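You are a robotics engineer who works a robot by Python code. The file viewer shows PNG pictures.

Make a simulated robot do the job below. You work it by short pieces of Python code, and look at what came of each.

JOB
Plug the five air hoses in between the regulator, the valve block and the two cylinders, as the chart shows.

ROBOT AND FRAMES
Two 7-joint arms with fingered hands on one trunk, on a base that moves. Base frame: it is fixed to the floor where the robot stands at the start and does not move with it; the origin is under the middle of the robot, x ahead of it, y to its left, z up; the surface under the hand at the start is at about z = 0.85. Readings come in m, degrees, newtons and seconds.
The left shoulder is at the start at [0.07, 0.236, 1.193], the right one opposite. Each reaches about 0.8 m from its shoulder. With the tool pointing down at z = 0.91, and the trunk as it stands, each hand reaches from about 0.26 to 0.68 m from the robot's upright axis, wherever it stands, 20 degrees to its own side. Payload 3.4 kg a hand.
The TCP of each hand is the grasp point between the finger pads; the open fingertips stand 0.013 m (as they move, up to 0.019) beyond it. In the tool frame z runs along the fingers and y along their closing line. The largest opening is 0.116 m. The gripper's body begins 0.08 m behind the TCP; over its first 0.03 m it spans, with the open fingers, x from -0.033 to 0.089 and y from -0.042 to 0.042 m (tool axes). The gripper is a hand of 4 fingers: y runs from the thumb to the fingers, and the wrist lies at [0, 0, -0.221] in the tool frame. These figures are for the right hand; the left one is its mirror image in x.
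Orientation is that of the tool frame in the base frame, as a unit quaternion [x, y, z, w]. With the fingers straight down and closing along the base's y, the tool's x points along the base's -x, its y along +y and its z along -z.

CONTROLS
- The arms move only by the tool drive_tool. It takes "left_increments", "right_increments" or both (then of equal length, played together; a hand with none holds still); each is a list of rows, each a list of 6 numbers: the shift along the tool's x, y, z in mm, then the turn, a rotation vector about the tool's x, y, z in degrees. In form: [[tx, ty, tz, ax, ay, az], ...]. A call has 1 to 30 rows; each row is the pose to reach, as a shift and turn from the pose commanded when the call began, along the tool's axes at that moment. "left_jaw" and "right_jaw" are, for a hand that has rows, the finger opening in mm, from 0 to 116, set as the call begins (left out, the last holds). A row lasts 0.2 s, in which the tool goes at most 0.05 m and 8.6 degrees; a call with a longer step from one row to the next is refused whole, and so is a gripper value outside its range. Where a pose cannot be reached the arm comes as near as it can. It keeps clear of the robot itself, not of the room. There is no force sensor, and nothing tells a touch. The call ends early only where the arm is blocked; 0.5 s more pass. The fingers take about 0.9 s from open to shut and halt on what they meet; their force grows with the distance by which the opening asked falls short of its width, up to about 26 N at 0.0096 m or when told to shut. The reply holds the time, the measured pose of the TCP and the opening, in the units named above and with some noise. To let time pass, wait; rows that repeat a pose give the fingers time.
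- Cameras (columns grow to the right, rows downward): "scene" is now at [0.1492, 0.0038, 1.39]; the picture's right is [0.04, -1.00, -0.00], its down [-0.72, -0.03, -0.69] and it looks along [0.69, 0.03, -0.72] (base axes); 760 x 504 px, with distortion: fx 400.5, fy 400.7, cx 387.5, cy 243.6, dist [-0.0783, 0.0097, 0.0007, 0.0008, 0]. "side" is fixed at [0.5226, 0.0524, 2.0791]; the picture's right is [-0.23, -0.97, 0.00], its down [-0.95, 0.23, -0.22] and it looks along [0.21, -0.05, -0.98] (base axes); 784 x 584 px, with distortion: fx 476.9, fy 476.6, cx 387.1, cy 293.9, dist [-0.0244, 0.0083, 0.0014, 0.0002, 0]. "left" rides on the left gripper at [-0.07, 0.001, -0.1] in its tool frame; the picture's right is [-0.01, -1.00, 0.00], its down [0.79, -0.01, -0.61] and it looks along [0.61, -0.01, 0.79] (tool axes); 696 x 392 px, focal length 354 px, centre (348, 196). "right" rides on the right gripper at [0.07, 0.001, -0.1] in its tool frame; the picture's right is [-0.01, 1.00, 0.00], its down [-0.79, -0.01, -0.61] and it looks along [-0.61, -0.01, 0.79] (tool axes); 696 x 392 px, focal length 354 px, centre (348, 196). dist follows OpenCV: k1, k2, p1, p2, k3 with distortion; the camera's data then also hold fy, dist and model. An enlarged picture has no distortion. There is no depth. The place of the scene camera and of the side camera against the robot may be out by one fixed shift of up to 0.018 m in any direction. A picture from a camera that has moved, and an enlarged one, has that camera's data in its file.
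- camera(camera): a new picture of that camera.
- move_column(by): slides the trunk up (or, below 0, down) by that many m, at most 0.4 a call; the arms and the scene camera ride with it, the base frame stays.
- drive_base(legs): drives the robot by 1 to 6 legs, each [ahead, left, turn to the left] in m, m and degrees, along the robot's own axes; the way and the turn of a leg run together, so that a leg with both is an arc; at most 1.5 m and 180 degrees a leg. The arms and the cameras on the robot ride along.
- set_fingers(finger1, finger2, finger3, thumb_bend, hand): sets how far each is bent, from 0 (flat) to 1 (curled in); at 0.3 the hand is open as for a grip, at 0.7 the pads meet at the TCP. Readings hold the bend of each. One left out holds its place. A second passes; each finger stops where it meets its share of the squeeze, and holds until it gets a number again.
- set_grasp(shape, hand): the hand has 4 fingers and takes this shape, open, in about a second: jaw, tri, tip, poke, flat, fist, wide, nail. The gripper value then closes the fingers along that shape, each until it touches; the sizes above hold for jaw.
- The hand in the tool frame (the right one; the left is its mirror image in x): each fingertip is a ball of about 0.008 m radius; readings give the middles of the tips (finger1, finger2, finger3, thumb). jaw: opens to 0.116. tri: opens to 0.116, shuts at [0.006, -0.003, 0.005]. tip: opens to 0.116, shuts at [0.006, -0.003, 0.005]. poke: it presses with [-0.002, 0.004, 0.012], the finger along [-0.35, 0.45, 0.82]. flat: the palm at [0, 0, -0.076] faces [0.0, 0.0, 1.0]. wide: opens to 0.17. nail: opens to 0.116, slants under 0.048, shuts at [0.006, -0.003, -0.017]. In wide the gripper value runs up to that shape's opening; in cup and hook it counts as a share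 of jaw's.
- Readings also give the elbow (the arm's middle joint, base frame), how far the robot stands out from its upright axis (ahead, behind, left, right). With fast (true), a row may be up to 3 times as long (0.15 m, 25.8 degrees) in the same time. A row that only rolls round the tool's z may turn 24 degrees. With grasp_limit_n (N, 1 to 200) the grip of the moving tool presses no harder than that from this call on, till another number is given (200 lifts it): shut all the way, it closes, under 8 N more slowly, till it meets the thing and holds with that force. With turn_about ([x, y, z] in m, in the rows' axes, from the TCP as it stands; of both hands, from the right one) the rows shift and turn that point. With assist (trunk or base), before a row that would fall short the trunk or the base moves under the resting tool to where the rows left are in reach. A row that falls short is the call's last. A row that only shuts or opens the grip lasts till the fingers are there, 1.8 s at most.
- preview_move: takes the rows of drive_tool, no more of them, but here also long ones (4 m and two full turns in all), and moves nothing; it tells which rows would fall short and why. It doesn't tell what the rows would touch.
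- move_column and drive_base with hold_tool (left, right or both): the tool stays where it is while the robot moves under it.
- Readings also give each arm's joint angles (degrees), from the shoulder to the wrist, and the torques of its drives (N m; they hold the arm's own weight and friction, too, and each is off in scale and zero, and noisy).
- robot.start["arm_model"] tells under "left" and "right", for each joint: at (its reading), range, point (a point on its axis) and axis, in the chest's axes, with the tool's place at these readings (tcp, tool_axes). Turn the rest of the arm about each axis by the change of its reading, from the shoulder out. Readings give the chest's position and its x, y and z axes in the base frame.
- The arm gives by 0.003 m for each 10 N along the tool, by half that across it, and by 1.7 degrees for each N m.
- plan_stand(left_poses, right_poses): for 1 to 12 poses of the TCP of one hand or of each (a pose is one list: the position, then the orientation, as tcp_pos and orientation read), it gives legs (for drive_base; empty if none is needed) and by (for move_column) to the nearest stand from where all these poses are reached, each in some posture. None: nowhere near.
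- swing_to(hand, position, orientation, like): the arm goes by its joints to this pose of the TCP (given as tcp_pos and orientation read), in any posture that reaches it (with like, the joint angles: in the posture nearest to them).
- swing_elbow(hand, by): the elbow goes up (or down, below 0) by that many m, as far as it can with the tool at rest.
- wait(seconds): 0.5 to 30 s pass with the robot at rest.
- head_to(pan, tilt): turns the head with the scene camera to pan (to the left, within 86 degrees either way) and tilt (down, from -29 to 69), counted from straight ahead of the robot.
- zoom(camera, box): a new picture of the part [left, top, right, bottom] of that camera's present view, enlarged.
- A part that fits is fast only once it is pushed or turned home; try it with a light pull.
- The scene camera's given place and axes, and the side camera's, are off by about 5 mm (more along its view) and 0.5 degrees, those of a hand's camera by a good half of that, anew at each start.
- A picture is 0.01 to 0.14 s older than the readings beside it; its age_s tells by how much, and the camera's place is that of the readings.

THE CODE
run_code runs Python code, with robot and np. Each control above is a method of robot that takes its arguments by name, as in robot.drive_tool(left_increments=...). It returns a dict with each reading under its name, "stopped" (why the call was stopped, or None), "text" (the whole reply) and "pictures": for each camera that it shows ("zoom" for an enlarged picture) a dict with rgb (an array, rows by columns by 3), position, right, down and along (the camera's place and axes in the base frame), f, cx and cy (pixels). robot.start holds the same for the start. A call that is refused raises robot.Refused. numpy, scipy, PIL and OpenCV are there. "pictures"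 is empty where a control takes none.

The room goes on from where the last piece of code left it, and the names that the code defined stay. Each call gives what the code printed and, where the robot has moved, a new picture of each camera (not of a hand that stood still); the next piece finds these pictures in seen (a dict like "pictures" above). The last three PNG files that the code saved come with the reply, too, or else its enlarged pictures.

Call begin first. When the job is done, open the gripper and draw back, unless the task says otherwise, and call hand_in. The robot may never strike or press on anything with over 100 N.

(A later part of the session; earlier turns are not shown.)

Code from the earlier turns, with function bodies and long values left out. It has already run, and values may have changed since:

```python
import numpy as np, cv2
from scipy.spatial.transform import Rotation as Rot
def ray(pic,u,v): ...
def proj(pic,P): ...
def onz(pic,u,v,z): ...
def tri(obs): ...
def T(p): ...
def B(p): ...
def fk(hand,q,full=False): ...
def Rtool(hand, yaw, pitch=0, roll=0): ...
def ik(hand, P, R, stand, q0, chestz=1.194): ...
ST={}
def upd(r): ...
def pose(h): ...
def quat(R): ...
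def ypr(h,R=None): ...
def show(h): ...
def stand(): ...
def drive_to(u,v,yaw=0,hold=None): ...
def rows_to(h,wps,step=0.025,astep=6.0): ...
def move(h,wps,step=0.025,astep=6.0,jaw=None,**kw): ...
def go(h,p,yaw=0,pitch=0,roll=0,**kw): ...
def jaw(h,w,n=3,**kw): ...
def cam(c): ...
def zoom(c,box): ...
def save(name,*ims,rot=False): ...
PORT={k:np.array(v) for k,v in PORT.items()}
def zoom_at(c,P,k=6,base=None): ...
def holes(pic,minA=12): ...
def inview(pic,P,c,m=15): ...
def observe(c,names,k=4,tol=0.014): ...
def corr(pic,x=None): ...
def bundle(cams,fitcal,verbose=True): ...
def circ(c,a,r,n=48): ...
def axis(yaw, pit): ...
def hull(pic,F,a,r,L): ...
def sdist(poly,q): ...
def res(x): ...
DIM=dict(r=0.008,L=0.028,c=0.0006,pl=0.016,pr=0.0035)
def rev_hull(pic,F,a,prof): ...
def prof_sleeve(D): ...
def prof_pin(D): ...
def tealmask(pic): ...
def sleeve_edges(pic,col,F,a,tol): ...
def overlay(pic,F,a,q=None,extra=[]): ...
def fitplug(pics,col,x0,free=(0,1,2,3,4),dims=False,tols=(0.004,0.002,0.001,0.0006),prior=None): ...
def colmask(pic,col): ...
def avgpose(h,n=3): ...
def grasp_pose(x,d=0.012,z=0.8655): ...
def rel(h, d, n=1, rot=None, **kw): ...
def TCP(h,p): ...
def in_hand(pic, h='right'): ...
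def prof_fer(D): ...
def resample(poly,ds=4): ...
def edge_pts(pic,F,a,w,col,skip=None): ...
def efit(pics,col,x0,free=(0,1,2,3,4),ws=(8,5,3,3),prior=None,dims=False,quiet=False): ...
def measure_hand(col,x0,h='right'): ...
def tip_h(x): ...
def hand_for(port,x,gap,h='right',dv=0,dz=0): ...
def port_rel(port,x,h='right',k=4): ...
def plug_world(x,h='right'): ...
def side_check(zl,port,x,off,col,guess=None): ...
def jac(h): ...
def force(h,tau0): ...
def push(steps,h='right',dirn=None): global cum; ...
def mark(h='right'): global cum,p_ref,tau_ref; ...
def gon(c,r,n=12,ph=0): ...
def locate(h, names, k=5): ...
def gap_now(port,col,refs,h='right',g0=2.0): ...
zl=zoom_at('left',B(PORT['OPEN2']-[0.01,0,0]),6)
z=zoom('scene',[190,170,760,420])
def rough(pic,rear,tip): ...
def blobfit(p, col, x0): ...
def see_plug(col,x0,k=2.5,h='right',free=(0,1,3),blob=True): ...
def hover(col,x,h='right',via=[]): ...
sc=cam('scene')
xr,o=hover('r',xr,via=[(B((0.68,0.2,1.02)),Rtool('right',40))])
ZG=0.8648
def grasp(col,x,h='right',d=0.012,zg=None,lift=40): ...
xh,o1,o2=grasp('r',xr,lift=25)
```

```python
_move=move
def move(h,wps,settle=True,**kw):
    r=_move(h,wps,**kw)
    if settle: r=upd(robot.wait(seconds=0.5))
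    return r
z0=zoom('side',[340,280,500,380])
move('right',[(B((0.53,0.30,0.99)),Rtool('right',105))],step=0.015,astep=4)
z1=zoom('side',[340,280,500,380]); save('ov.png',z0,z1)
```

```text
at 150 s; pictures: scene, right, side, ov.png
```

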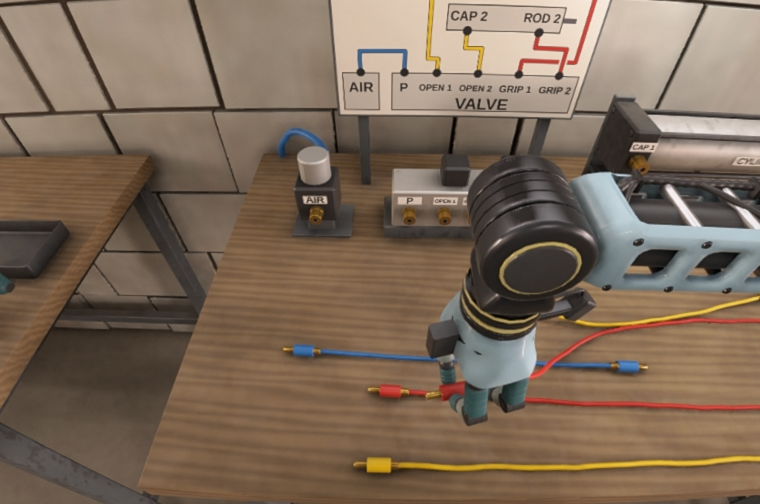

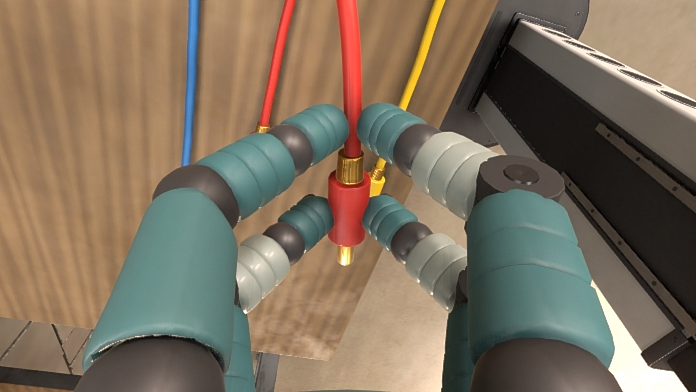

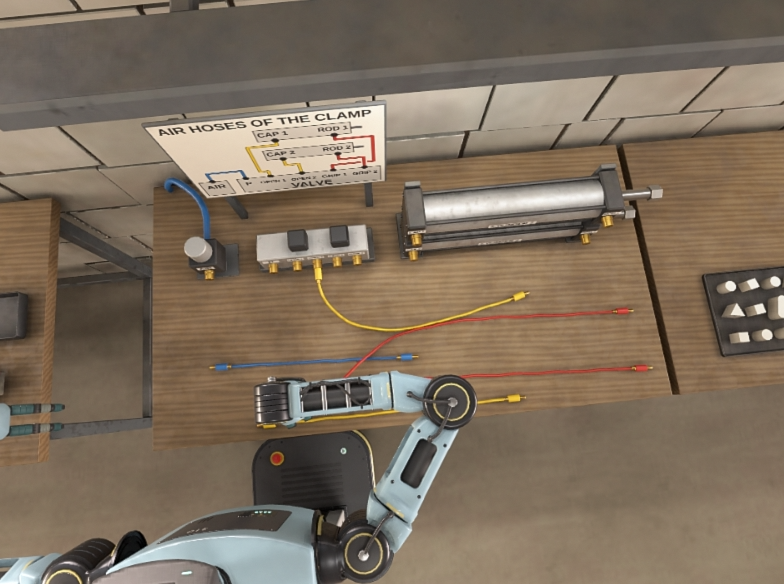

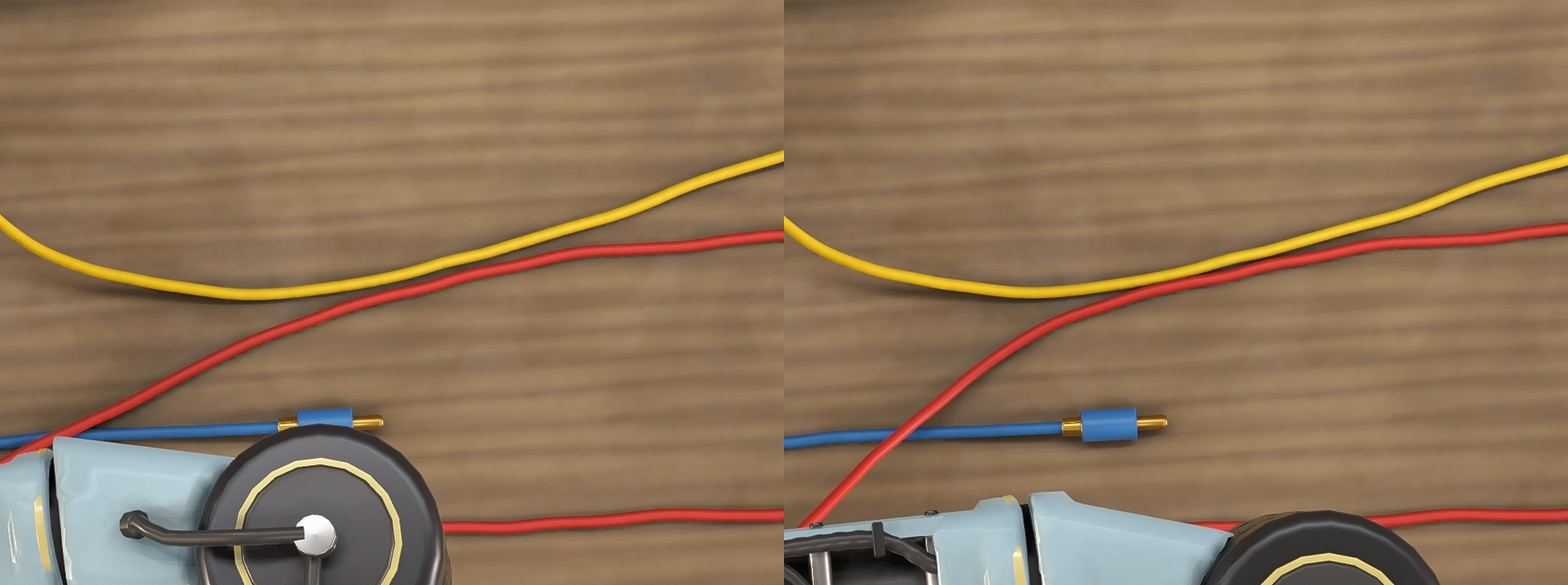

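```python
move('right',[(B((0.60,0.31,1.0)),Rtool('right',55)),(B((0.69,0.27,0.99)),Rtool('right',5)),(B((0.76,0.15,0.96)),Rtool('right',3))],step=0.015,astep=4)
xh,o=measure_hand('r',xh)
P,R=hand_for('GRIP2',xh,0.02); move('right',[(P,R)],step=0.01)
xh,o=measure_hand('r',xh)
P,R=hand_for('GRIP2',xh,0.010); move('right',[(P,R)],step=0.005)
off,zz=port_rel('GRIP2',xh); save('ov.png',o,zz)
```

```text
efit [31.13 -1.45 -4.95 -2.75  1.82] tip [46.8 -2.2 -4.4] med 0.27 [[76, 35, 26]] 
efit [31.11 -1.44 -4.96 -2.75  1.56] tip [46.8 -2.2 -4.5] med 0.26 [[75, 36, 26]] 
port - tip (img) [8.44 0.58 0.25] (kin) [ 8.19  0.01 -0.04] ring d 9.97 plug dir [-0.43 -0.05]
at 163 s; pictures: scene, right, side, ov.png
```

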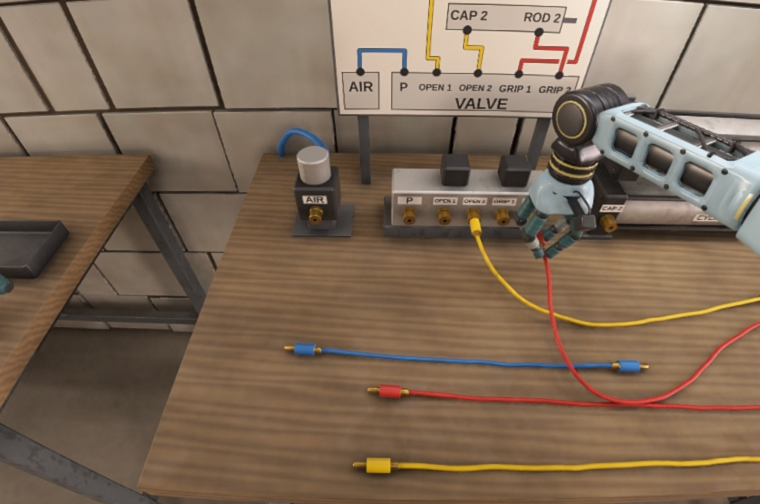

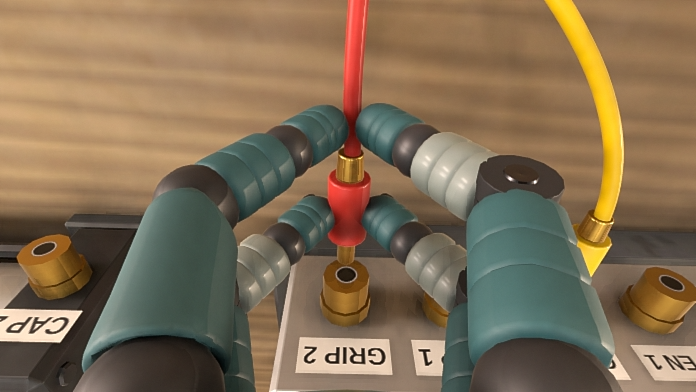

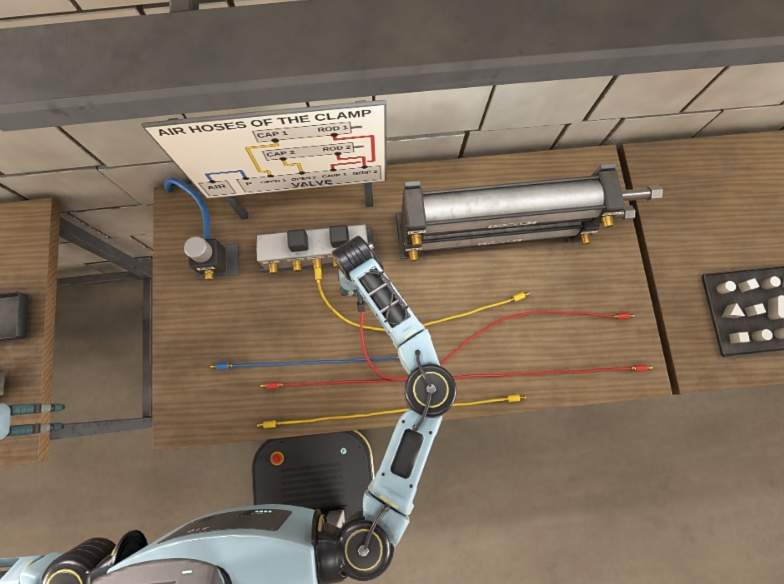

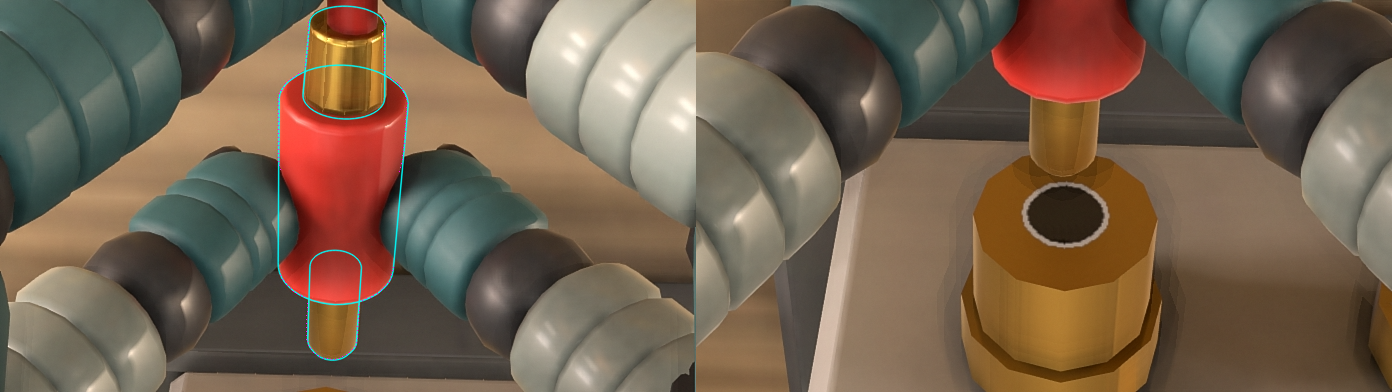

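```python
def insert(port,col,off,refs,h='right',zb=0.5):
    rel(h,[off[0]-3.0,off[1]-(off[0]-3)*0.005,off[2]+zb],n=2); upd(robot.wait(seconds=0.5))
    za=zoom_at(h,B(PORT[port]-[0.004,0,0]),4); mark(h)
    for s in [2.5,2.5,2.5,3]:
        push([s],h)
        if force(h,tau_ref)[0]>9.5: print('early resistance'); return za,zoom_at(h,B(PORT[port]-[0.010,0,0]),3),False
    for s in [3,2.5,2,2,1.5,1.5,1.5]:
        push([s],h)
        if force(h,tau_ref)[0]>23: break
    try: g,im=gap_now(port,col,refs,h,g0=1.0)
    except Exception as e: print('no gap',e); im=zoom_at(h,B(PORT[port]-[0.010,0,0]),3)
    return za,im,True
za,im,ok=insert('GRIP2','r',off,['CAP2','OPEN1']); save('ov.png',za,im)
```

```text
cmd 2.5 moved [2.6 0.5 0.6] F [0.2 0.7 0.2] ypr [ 2.3 -1.6 -0.1] 
cmd 5.0 moved [ 2.7 -0.3  0.7] F [ 0.1  0.4 -0.8] ypr [ 2.3 -1.6 -0.1] 
cmd 7.5 moved [ 5.1 -0.3 -0.1] F [ 0.9  0.4 -0.2] ypr [ 2.4 -1.6 -0.1] 
cmd 10.5 moved [ 6.5 -0.3  0.7] F [ 4.5 -0.4 -0.6] ypr [ 2.2 -1.6 -0.1] 
cmd 13.5 moved [10.9  0.5  0.8] F [ 3.6 -0.8  0.4] ypr [ 2.3 -1.5 -0.1] 
cmd 16.0 moved [13.   0.2  1.1] F [ 5.9 -0.5 -0.7] ypr [ 2.3 -1.6  0. ] 
cmd 18.0 moved [13.9 -0.   1.3] F [ 9.3 -1.   1.1] ypr [ 2.3 -1.7  0. ] 
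cmd 20.0 moved [14.3 -1.   1.8] F [14.2 -0.8 -0.4] ypr [ 2.3 -1.7 -0.1] 
cmd 21.5 moved [14.2  0.3  1.7] F [16.6  0.5 -0.5] ypr [ 2.3 -1.8  0. ] 
cmd 23.0 moved [19.  -0.4  1.4] F [12.2 -0.7  1.2] ypr [ 2.3 -1.7 -0.1] 
cmd 24.5 moved [19.2 -0.6  1.3] F [15.3 -0.2 -0.3] ypr [ 2.3 -1.7 -0.1] 
no gap need at least one array to concatenate
at 171 s; pictures: scene, right, side, ov.png
```

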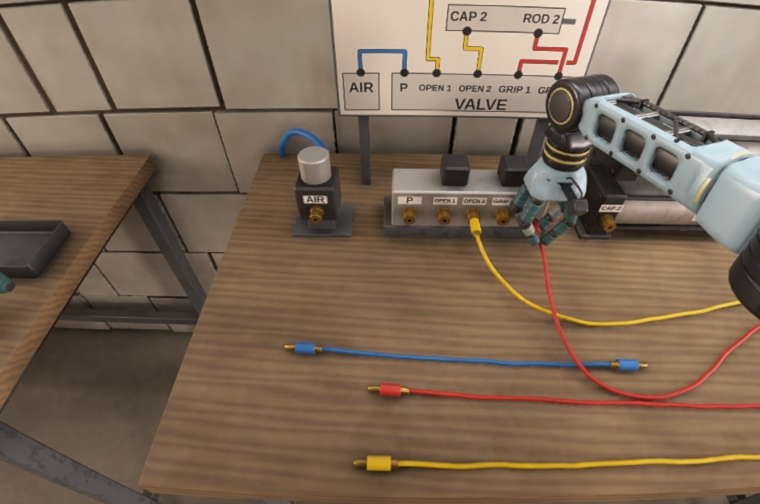

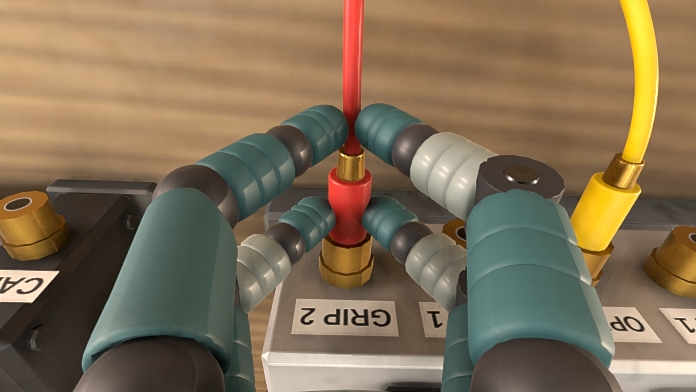

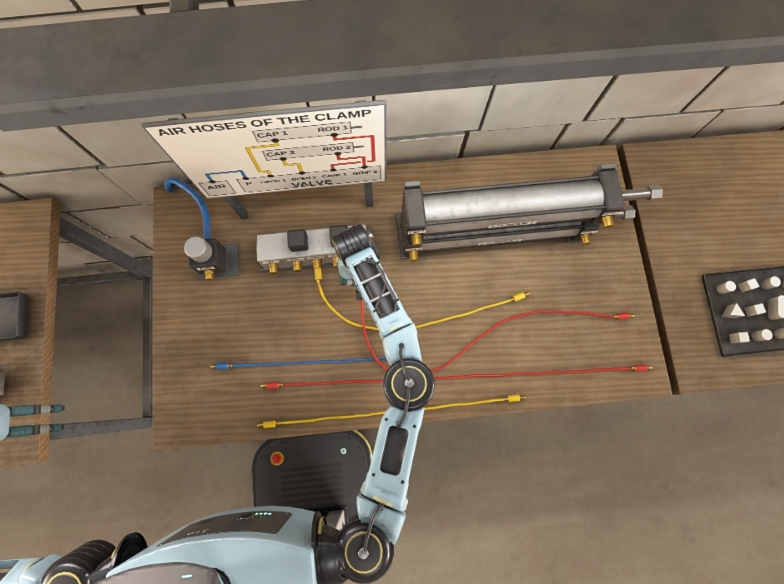

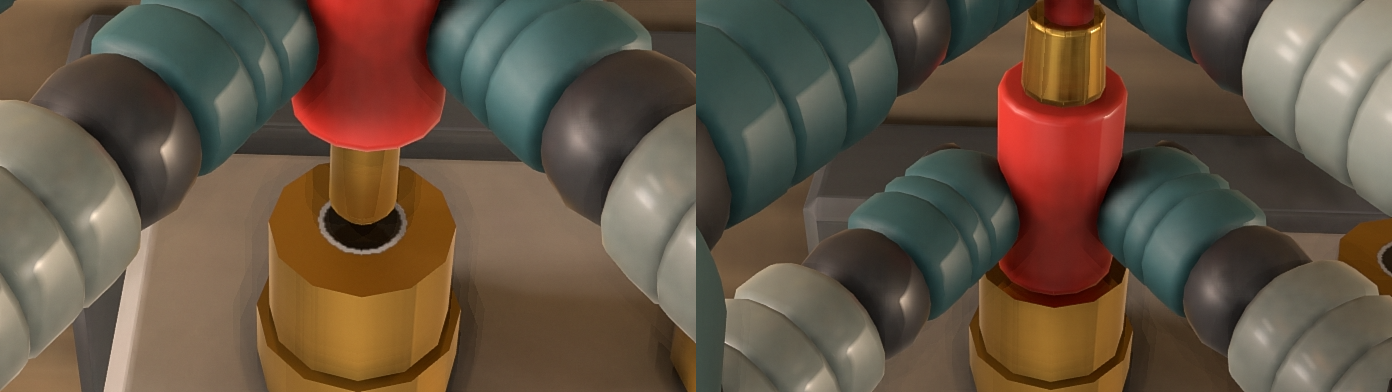

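```python
def pull_release(port,h='right',up=(-8,0,60),w=30):
    push([-3],h)
    for i in range(5):
        if force(h,tau_ref)[0]<-3: break
        push([-1.5],h)
    z1=zoom_at(h,B(PORT[port]-[0.010,0,0]),3)
    push([1.5],h)
    jaw(h,w,n=4)
    z2=zoom_at(h,B(PORT[port]-[0.010,0,0]),3)
    rel(h,list(up),n=6); upd(robot.wait(seconds=0.5))
    return z1,z2
z1,z2=pull_release('GRIP2'); save('ov.png',z1,z2)
go('right',(0.72,0.16,1.03))
```

```text
cmd 21.5 moved [19.  -0.4  1. ] F [10.2  0.5 -0.8] ypr [ 2.3 -1.7  0. ] 
cmd 20.0 moved [18.7 -0.4  1.1] F [ 4.5 -0.3  1.1] ypr [ 2.3 -1.6  0. ] 
cmd 18.5 moved [18.5 -0.4  1.1] F [-0.5  0.6  1. ] ypr [ 2.3 -1.5 -0.1] 
cmd 17.0 moved [17.2 -1.3  1.1] F [-3.2 -0.3 -1.4] ypr [ 2.3 -1.4 -0.1] 
cmd 18.5 moved [17.3 -1.3  1.2] F [-3.   0.8  1.5] ypr [ 2.3 -1.5 -0.1]
at 179 s; pictures: scene, right, side, ov.png
```

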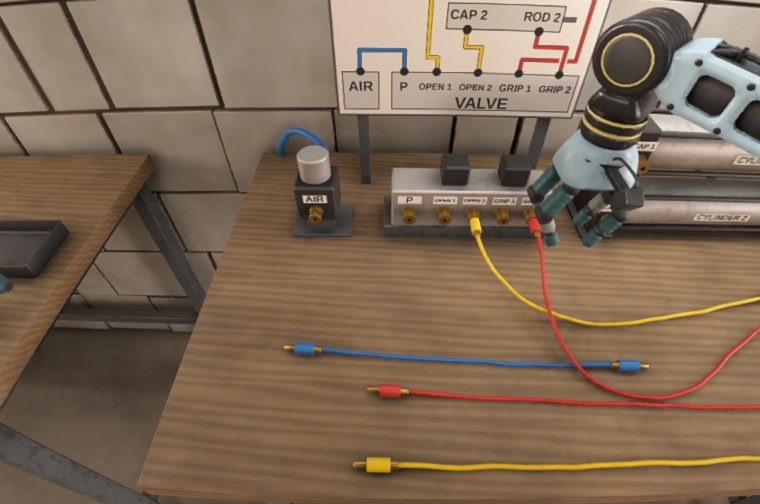

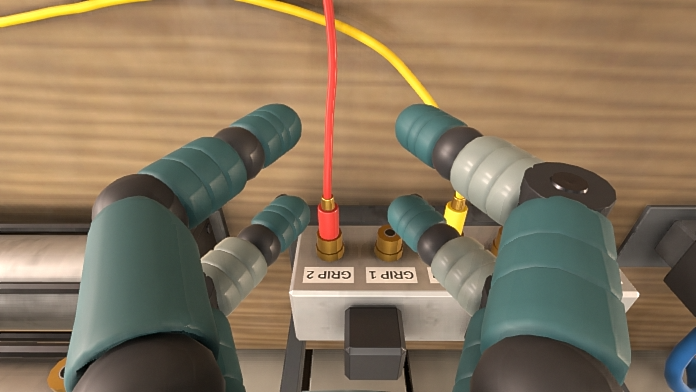

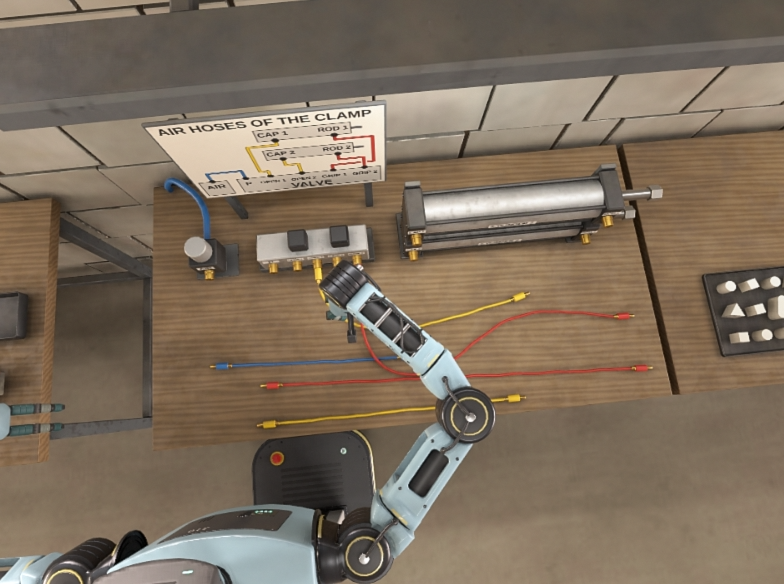

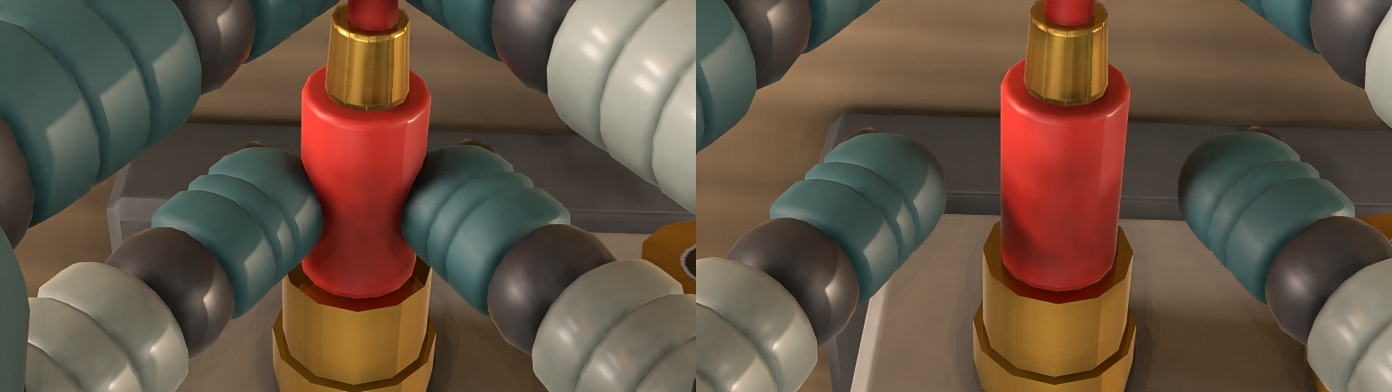

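```python
go('right',(0.64,0.2,1.05))
drive_to(0.20,0.52,12); upd(robot.wait(seconds=1)); show('right'); print(ST['stands out'])
jaw('right',116)
for p,y,pi in [((0.73,0.42,1.03),0,0),((0.77,0.36,0.975),0,5),((0.76,0.42,0.97),35,10),((0.77,0.51,0.95),0,10),((0.75,0.52,1.02),0,-5),((0.76,0.55,0.97),-30,5),((0.76,0.44,0.97),-35,10)]:
    go('right',p,y,pi); observe('right',['AIR','P','OPEN1','GRIP1'])
cal,pts=bundle(['right'],['right'],False)
```

```text
stand [ 0.1986  0.5141 12.25  ] None
right T [0.6626 0.4092 1.0529] ypr [11.8  0.1  0.1] w 0.0312 q [98.1, 55.2, -85.6, 112.9, 98.8, -98.1, -31.0] stopped None
[0.479, 0.263, 0.573, 0.509]
right [('AIR', np.float64(0.9), np.float64(10.7)), ('P', np.float64(1.3), np.float64(10.4))]
right [('P', np.float64(1.1), np.float64(10.0)), ('OPEN1', np.float64(1.2), np.float64(10.3))]
right [('AIR', np.float64(1.9), np.float64(10.2))]
right [('AIR', np.float64(2.2), np.float64(10.0))]
right [('AIR', np.float64(2.0), np.float64(10.1))]
right [('AIR', np.float64(1.0), np.float64(10.0))]
right [('P', np.float64(0.8), np.float64(10.1)), ('OPEN1', np.float64(1.1), np.float64(10.3))]
rms 0.5572761338278034
right [-0.76  0.94 -0.99  0.09 -0.13 -0.1 ] [0.53 0.74 0.42 0.11 0.1  0.05]
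AIR [852.3 512.  916. ] [0.4 0.4 0.6]
CAP1 [ 849.3   -0.7 1031.1] [0.9 0.4 0.9]
CAP2 [848.9  -0.7 906.6] [0.9 0.5 1.2]
GRIP1 [850.4 192.2 917.1] [0.4 0.3 0.6]
GRIP2 [850.5 142.  916.6] [0.4 0.3 0.5]
OPEN1 [850.5 291.7 917.3] [0.3 0.3 0.6]
OPEN2 [850.7 242.  917. ] [0.4 0.3 0.6]
P [851.4 351.  916.4] [0.6 0.4 0.8]
at 202 s; pictures: scene, right, left, side, 432_zoom.png, 433_zoom.png, 434_zoom.png
```

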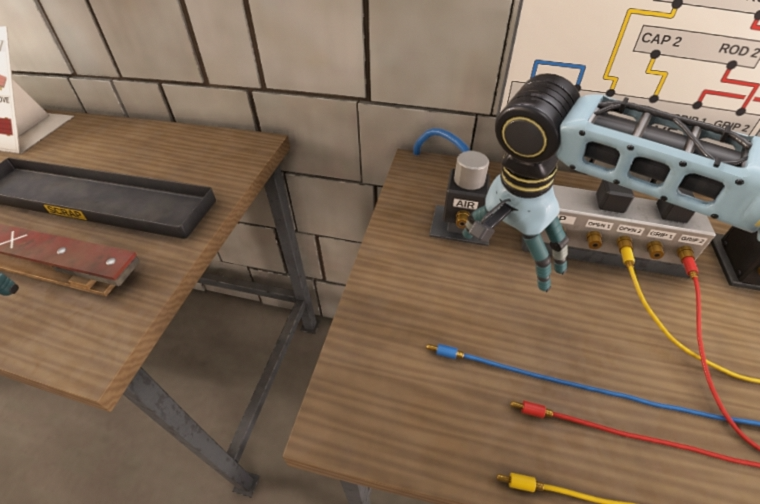

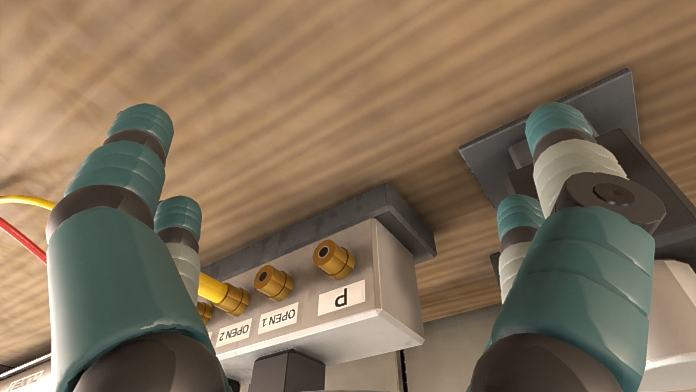

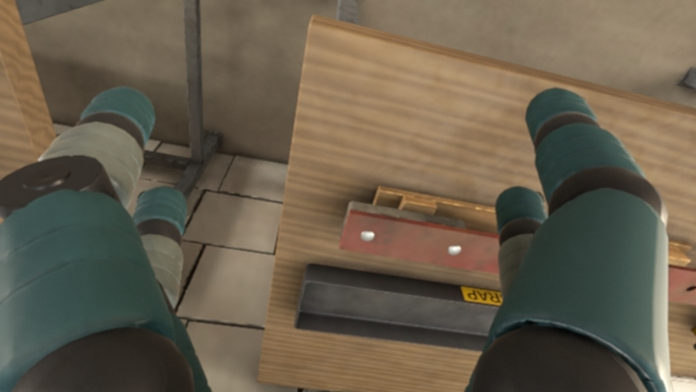

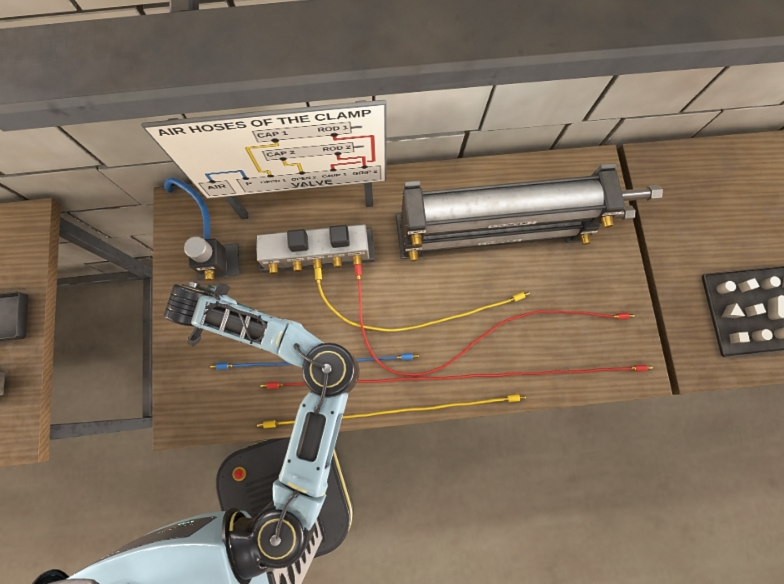

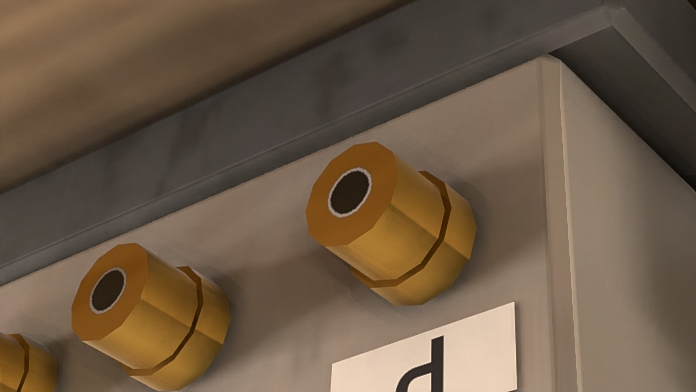

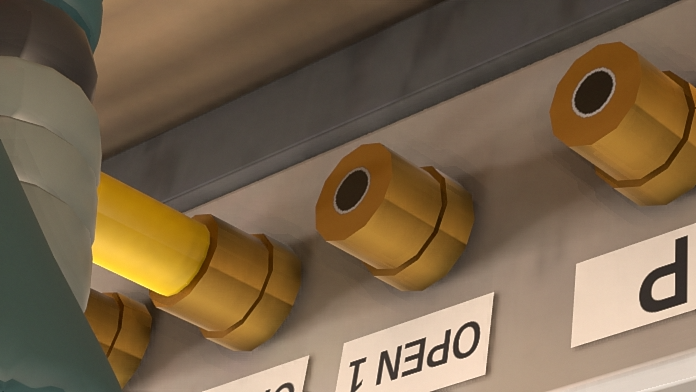

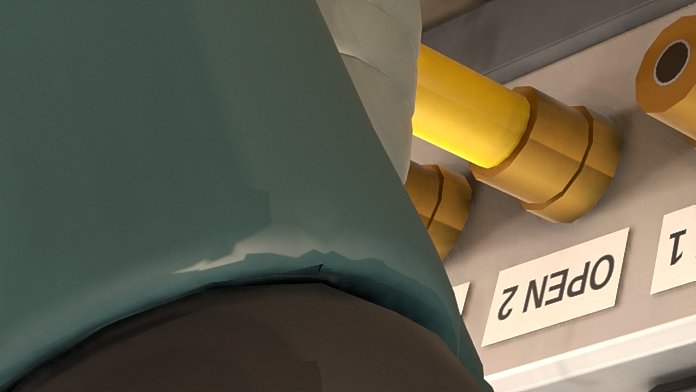

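```python
PORT['AIR']=np.array([0.8522,0.5122,0.9168]); PORT['P']=np.array([0.8513,0.352,0.917])
sc=cam('scene'); xr=rough(sc,(465,355),(425,347))
xr,o=hover('b',xr,via=[(B((0.68,0.48,1.0)),Rtool('right',20))]); save('ov.png',o); show('right')
```

```text
rough [0.6428 0.5222 0.859 ] 89.48046195059943 0.05869130638284082
fit [640.91 522.05 859.    86.34   0.  ] rms 0.73 [169] 
efit [640.93 522.36 859.    86.39   0.  ] tip [641.9 538.  859. ] med 0.41 [[80, 22, 18]] 
right T [0.6437 0.491  0.9269] ypr [89.4  0.2  0.3] w 0.033 q [85.4, 40.8, -94.2, 109.9, 84.4, -84.1, -97.5] stopped None
at 207 s; pictures: scene, right, side, ov.png
```

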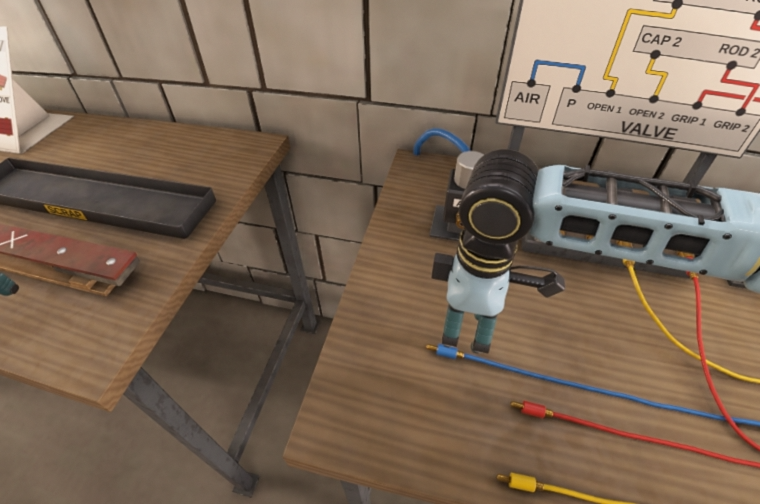

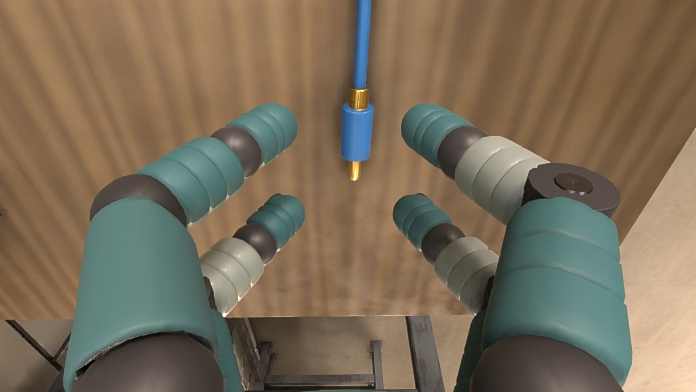

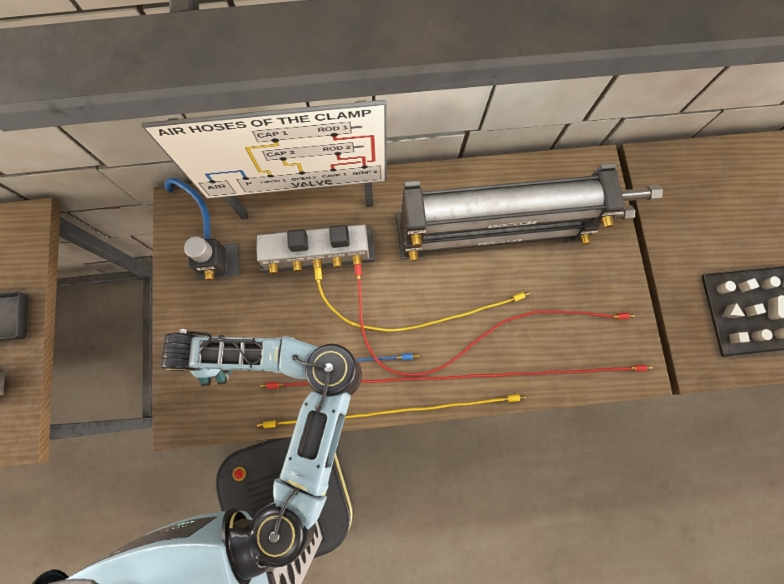

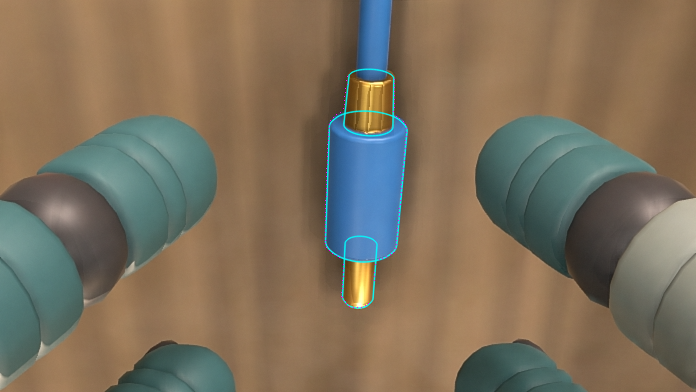

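```python
xh,o1,o2=grasp('b',xr,lift=30); save('ov.png',o1,o2)
if abs(xh[2]+5.3)<2.5 and abs(xh[4])<5:
    move('right',[(B((0.66,0.635,0.90)),Rtool('right',84))],step=0.008,astep=4)
```

```text
fit [ 30.5   -0.71 -11.03  -0.49   0.  ] rms 1.13 [253] 
efit [ 30.94  -0.65 -11.03  -0.39   0.  ] tip [ 46.6  -0.8 -11. ] med 0.49 [[119, 35, 23]] 
widths 0.0008 0.0003 [[0.0194, 0.0099, 0.0053], [-0.0188, 0.0133, 0.0033], [-0.019, -0.012, 0.0057], [0.0194, -0.0078, 0.0053]] [0.6386 0.4925 0.8647]
efit [30.69 -0.38 -5.65 -1.97  1.56] tip [46.4 -0.9 -5.2] med 0.51 [[57, 21, 25]]
at 221 s; pictures: scene, right, side, ov.png
```

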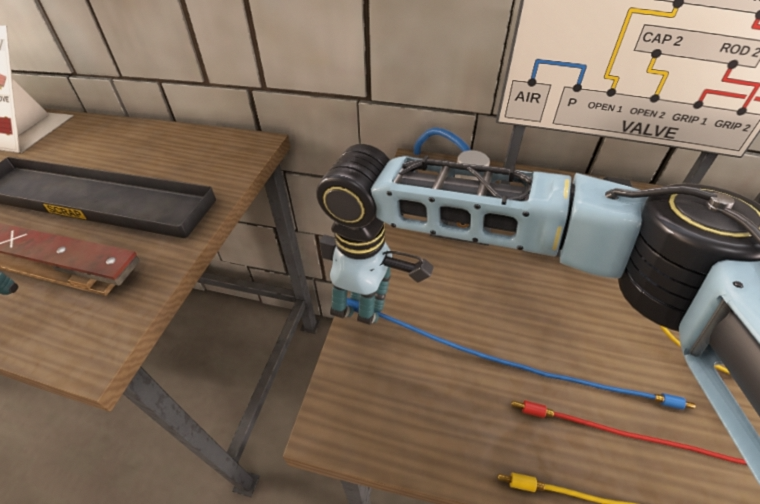

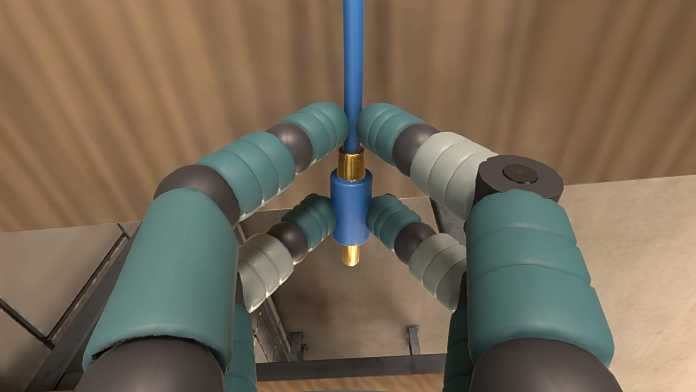

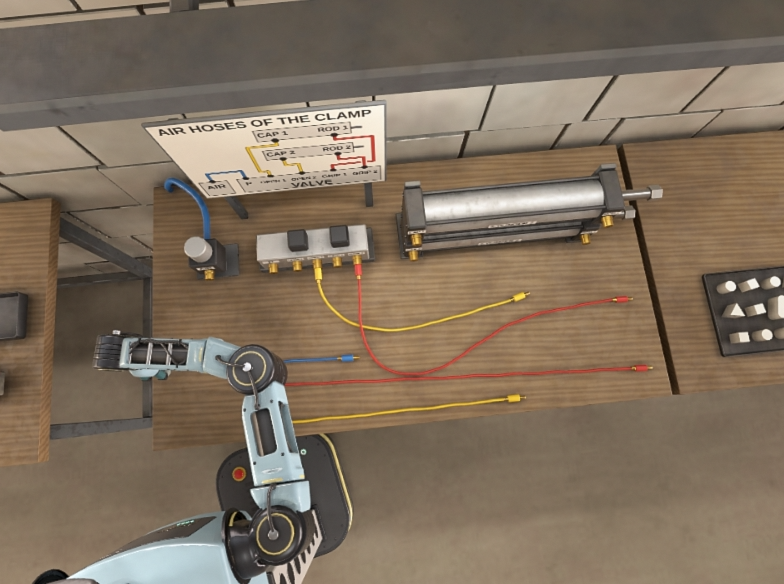

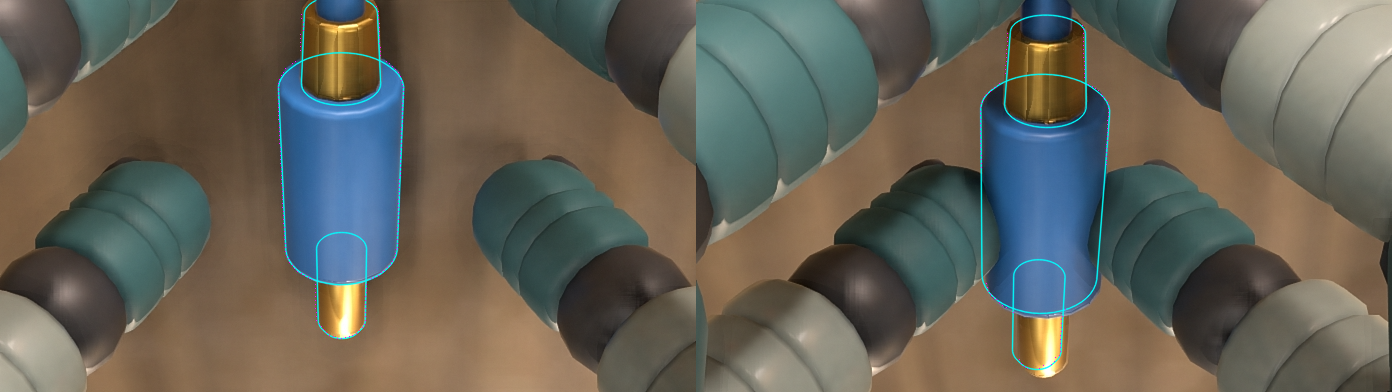

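```python
def score(pic,x,col):
    F=B(x[:3]/1000); a=axis(x[3],x[4]); qs=edge_pts(pic,F,a,5,col); s=0
    for f,q,w in zip((prof_sleeve,prof_pin,prof_fer),qs,(1,1.5,0.4)):
        if len(q): s+=w*np.exp(-sdist(rev_hull(pic,F,a,f(DIM)),q)**2/2).sum()
    return s
def measure_hand(col,x0,h='right'):
    zh=zoom_at(h,TCP(h,[-0.018,0,0.005]),3); ph=in_hand(zh,h); x0=np.array(x0,float)
    pr=lambda x:np.array([(x[2]+5)/1.0,x[4]/2])*2
    c=[]
    for dx in ([0,0,0,0,0],[1.5,0,0,0,0],[-1.5,0,0,0,0],[0,0.7,0,2,0],[0,-0.7,0,-2,0],[1,0,1,0,2]):
        try:
            x,o=efit([ph],col,x0+dx,ws=(14,9,5,3,3),prior=pr,quiet=True); c.append((score(ph,x,col),x,o[0]))
        except Exception as e: pass
    c.sort(key=lambda t:-t[0]); x=c[0][1]
    print('in hand',x.round(2),'tip',(tip_h(x)*1000).round(2),'scores',[round(t[0]) for t in c])
    return x,c[0][2]
xh,o0=measure_hand('b',xh)
move('right',[(B((0.70,0.60,0.93)),Rtool('right',45)),(B((0.76,0.52,0.93)),Rtool('right',0))],step=0.012,astep=4)
def approach(port,col,xh,h='right'):
    xh,o=measure_hand(col,xh,h)
    P,R=hand_for(port,xh,0.02,h); move(h,[(P,R)],step=0.01)
    xh,o=measure_hand(col,xh,h)
    P,R=hand_for(port,xh,0.010,h); move(h,[(P,R)],step=0.005)
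    off,zz=port_rel(port,xh,h); save('ov.png',o,zz)
    return xh,off
xh,off=approach('AIR','b',xh)
```

```text
in hand [30.55  0.21 -4.63 -0.49  4.13] tip [46.21  0.07 -3.5 ] scores [106, 106, 106, 106, 106, 106]
in hand [30.2  -0.1  -6.25 -1.07  1.23] tip [45.89 -0.39 -5.91] scores [109, 109, 109, 109, 108, 108]
in hand [30.08  0.13 -7.01 -0.91 -0.24] tip [45.78 -0.12 -7.07] scores [104, 104, 104, 104, 104, 104]
port - tip (img) [ 9.75  0.17 -0.3 ] (kin) [10.09 -2.14  0.09] ring d 10.04 plug dir [-0.42  0.12]
at 234 s; pictures: scene, right, side, ov.png
```

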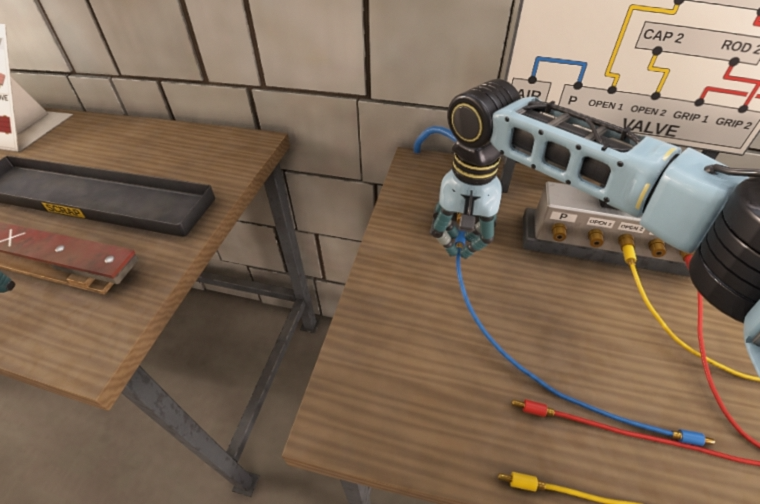

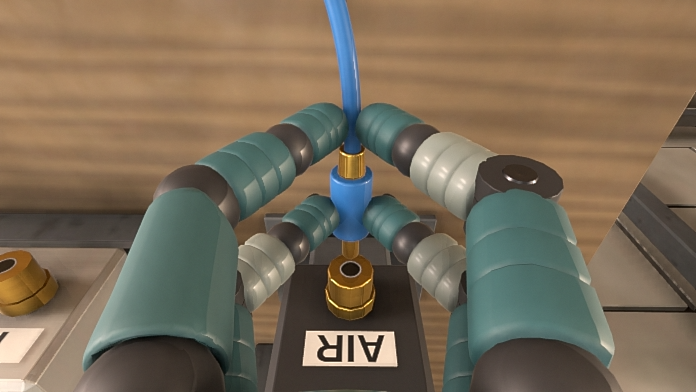

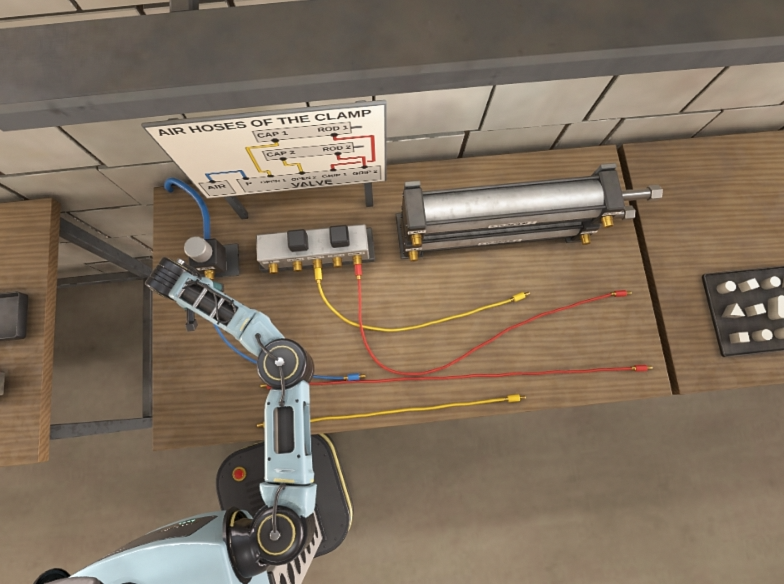

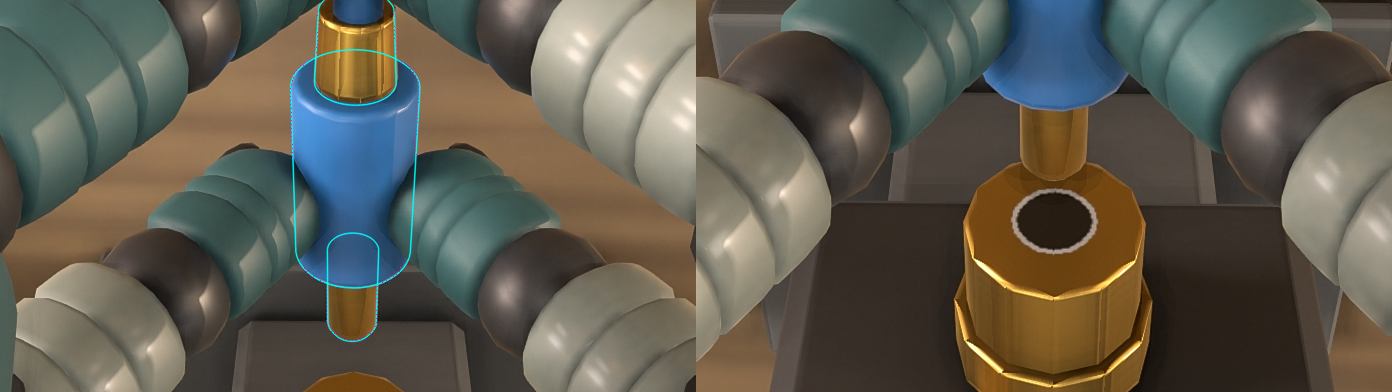

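```python
xh2,o=measure_hand('b',xh); print(ST['right_fingertips'])
off,zz=port_rel('AIR',xh2)
if np.linalg.norm(tip_h(xh2)-tip_h(xh))<0.0012:
    xh=xh2; za,im,ok=insert('AIR','b',off,['P']); save('ov.png',za,im)
else: save('ov.png',o,zz)
```

```text
in hand [30.03  0.13 -6.97 -0.93 -0.32] tip [45.73 -0.12 -7.06] scores [107, 107, 107, 107, 106, 106]
[[0.0194, 0.0099, 0.0053], [-0.0188, 0.0133, 0.0033], [-0.0193, -0.0117, 0.0039], [0.0194, -0.0078, 0.0053]]
port - tip (img) [ 9.8   0.18 -0.32] (kin) [10.14 -2.14  0.07] ring d 10.04 plug dir [-0.45  0.04]
cmd 2.5 moved [ 2.6  0.  -0.9] F [-0.   0.3  0. ] ypr [ 0.5  0.2 -0.2] 
cmd 5.0 moved [ 5.3 -0.8 -0.3] F [ 0.4 -0.3 -0.4] ypr [ 0.5  0.4 -0.2] 
cmd 7.5 moved [6.7 0.9 0.2] F [ 1.8  1.  -3. ] ypr [ 0.5  0.5 -0.2] 
cmd 10.5 moved [ 8.3  1.3 -0.2] F [ 5.1  1.6 -1.6] ypr [ 0.4  0.4 -0.3] 
cmd 13.5 moved [12.   1.2  0.2] F [ 4.3  0.9 -2.2] ypr [ 0.5  0.4 -0.2] 
cmd 16.0 moved [12.6  1.  -0.6] F [ 6.7  1.4 -3.2] ypr [ 0.5  0.4 -0.3] 
cmd 18.0 moved [14.5  1.2 -0.3] F [11.1  1.5 -4.1] ypr [ 0.5  0.4 -0.3] 
cmd 20.0 moved [14.2  0.9  0.9] F [13.2  0.5 -3.2] ypr [ 0.7  0.2 -0.3] 
cmd 21.5 moved [15.9  0.9  0.1] F [16.1  1.6 -2.8] ypr [ 0.7  0.1 -0.2] 
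cmd 23.0 moved [18.4  1.6 -0.1] F [11.5  2.2 -3.7] ypr [ 0.5  0.2 -0.2] 
cmd 24.5 moved [20.1  1.1 -0.4] F [12.2  1.5 -3.6] ypr [ 0.5  0.1 -0.2] 
no gap need at least one array to concatenate
at 244 s; pictures: scene, right, side, ov.png
```

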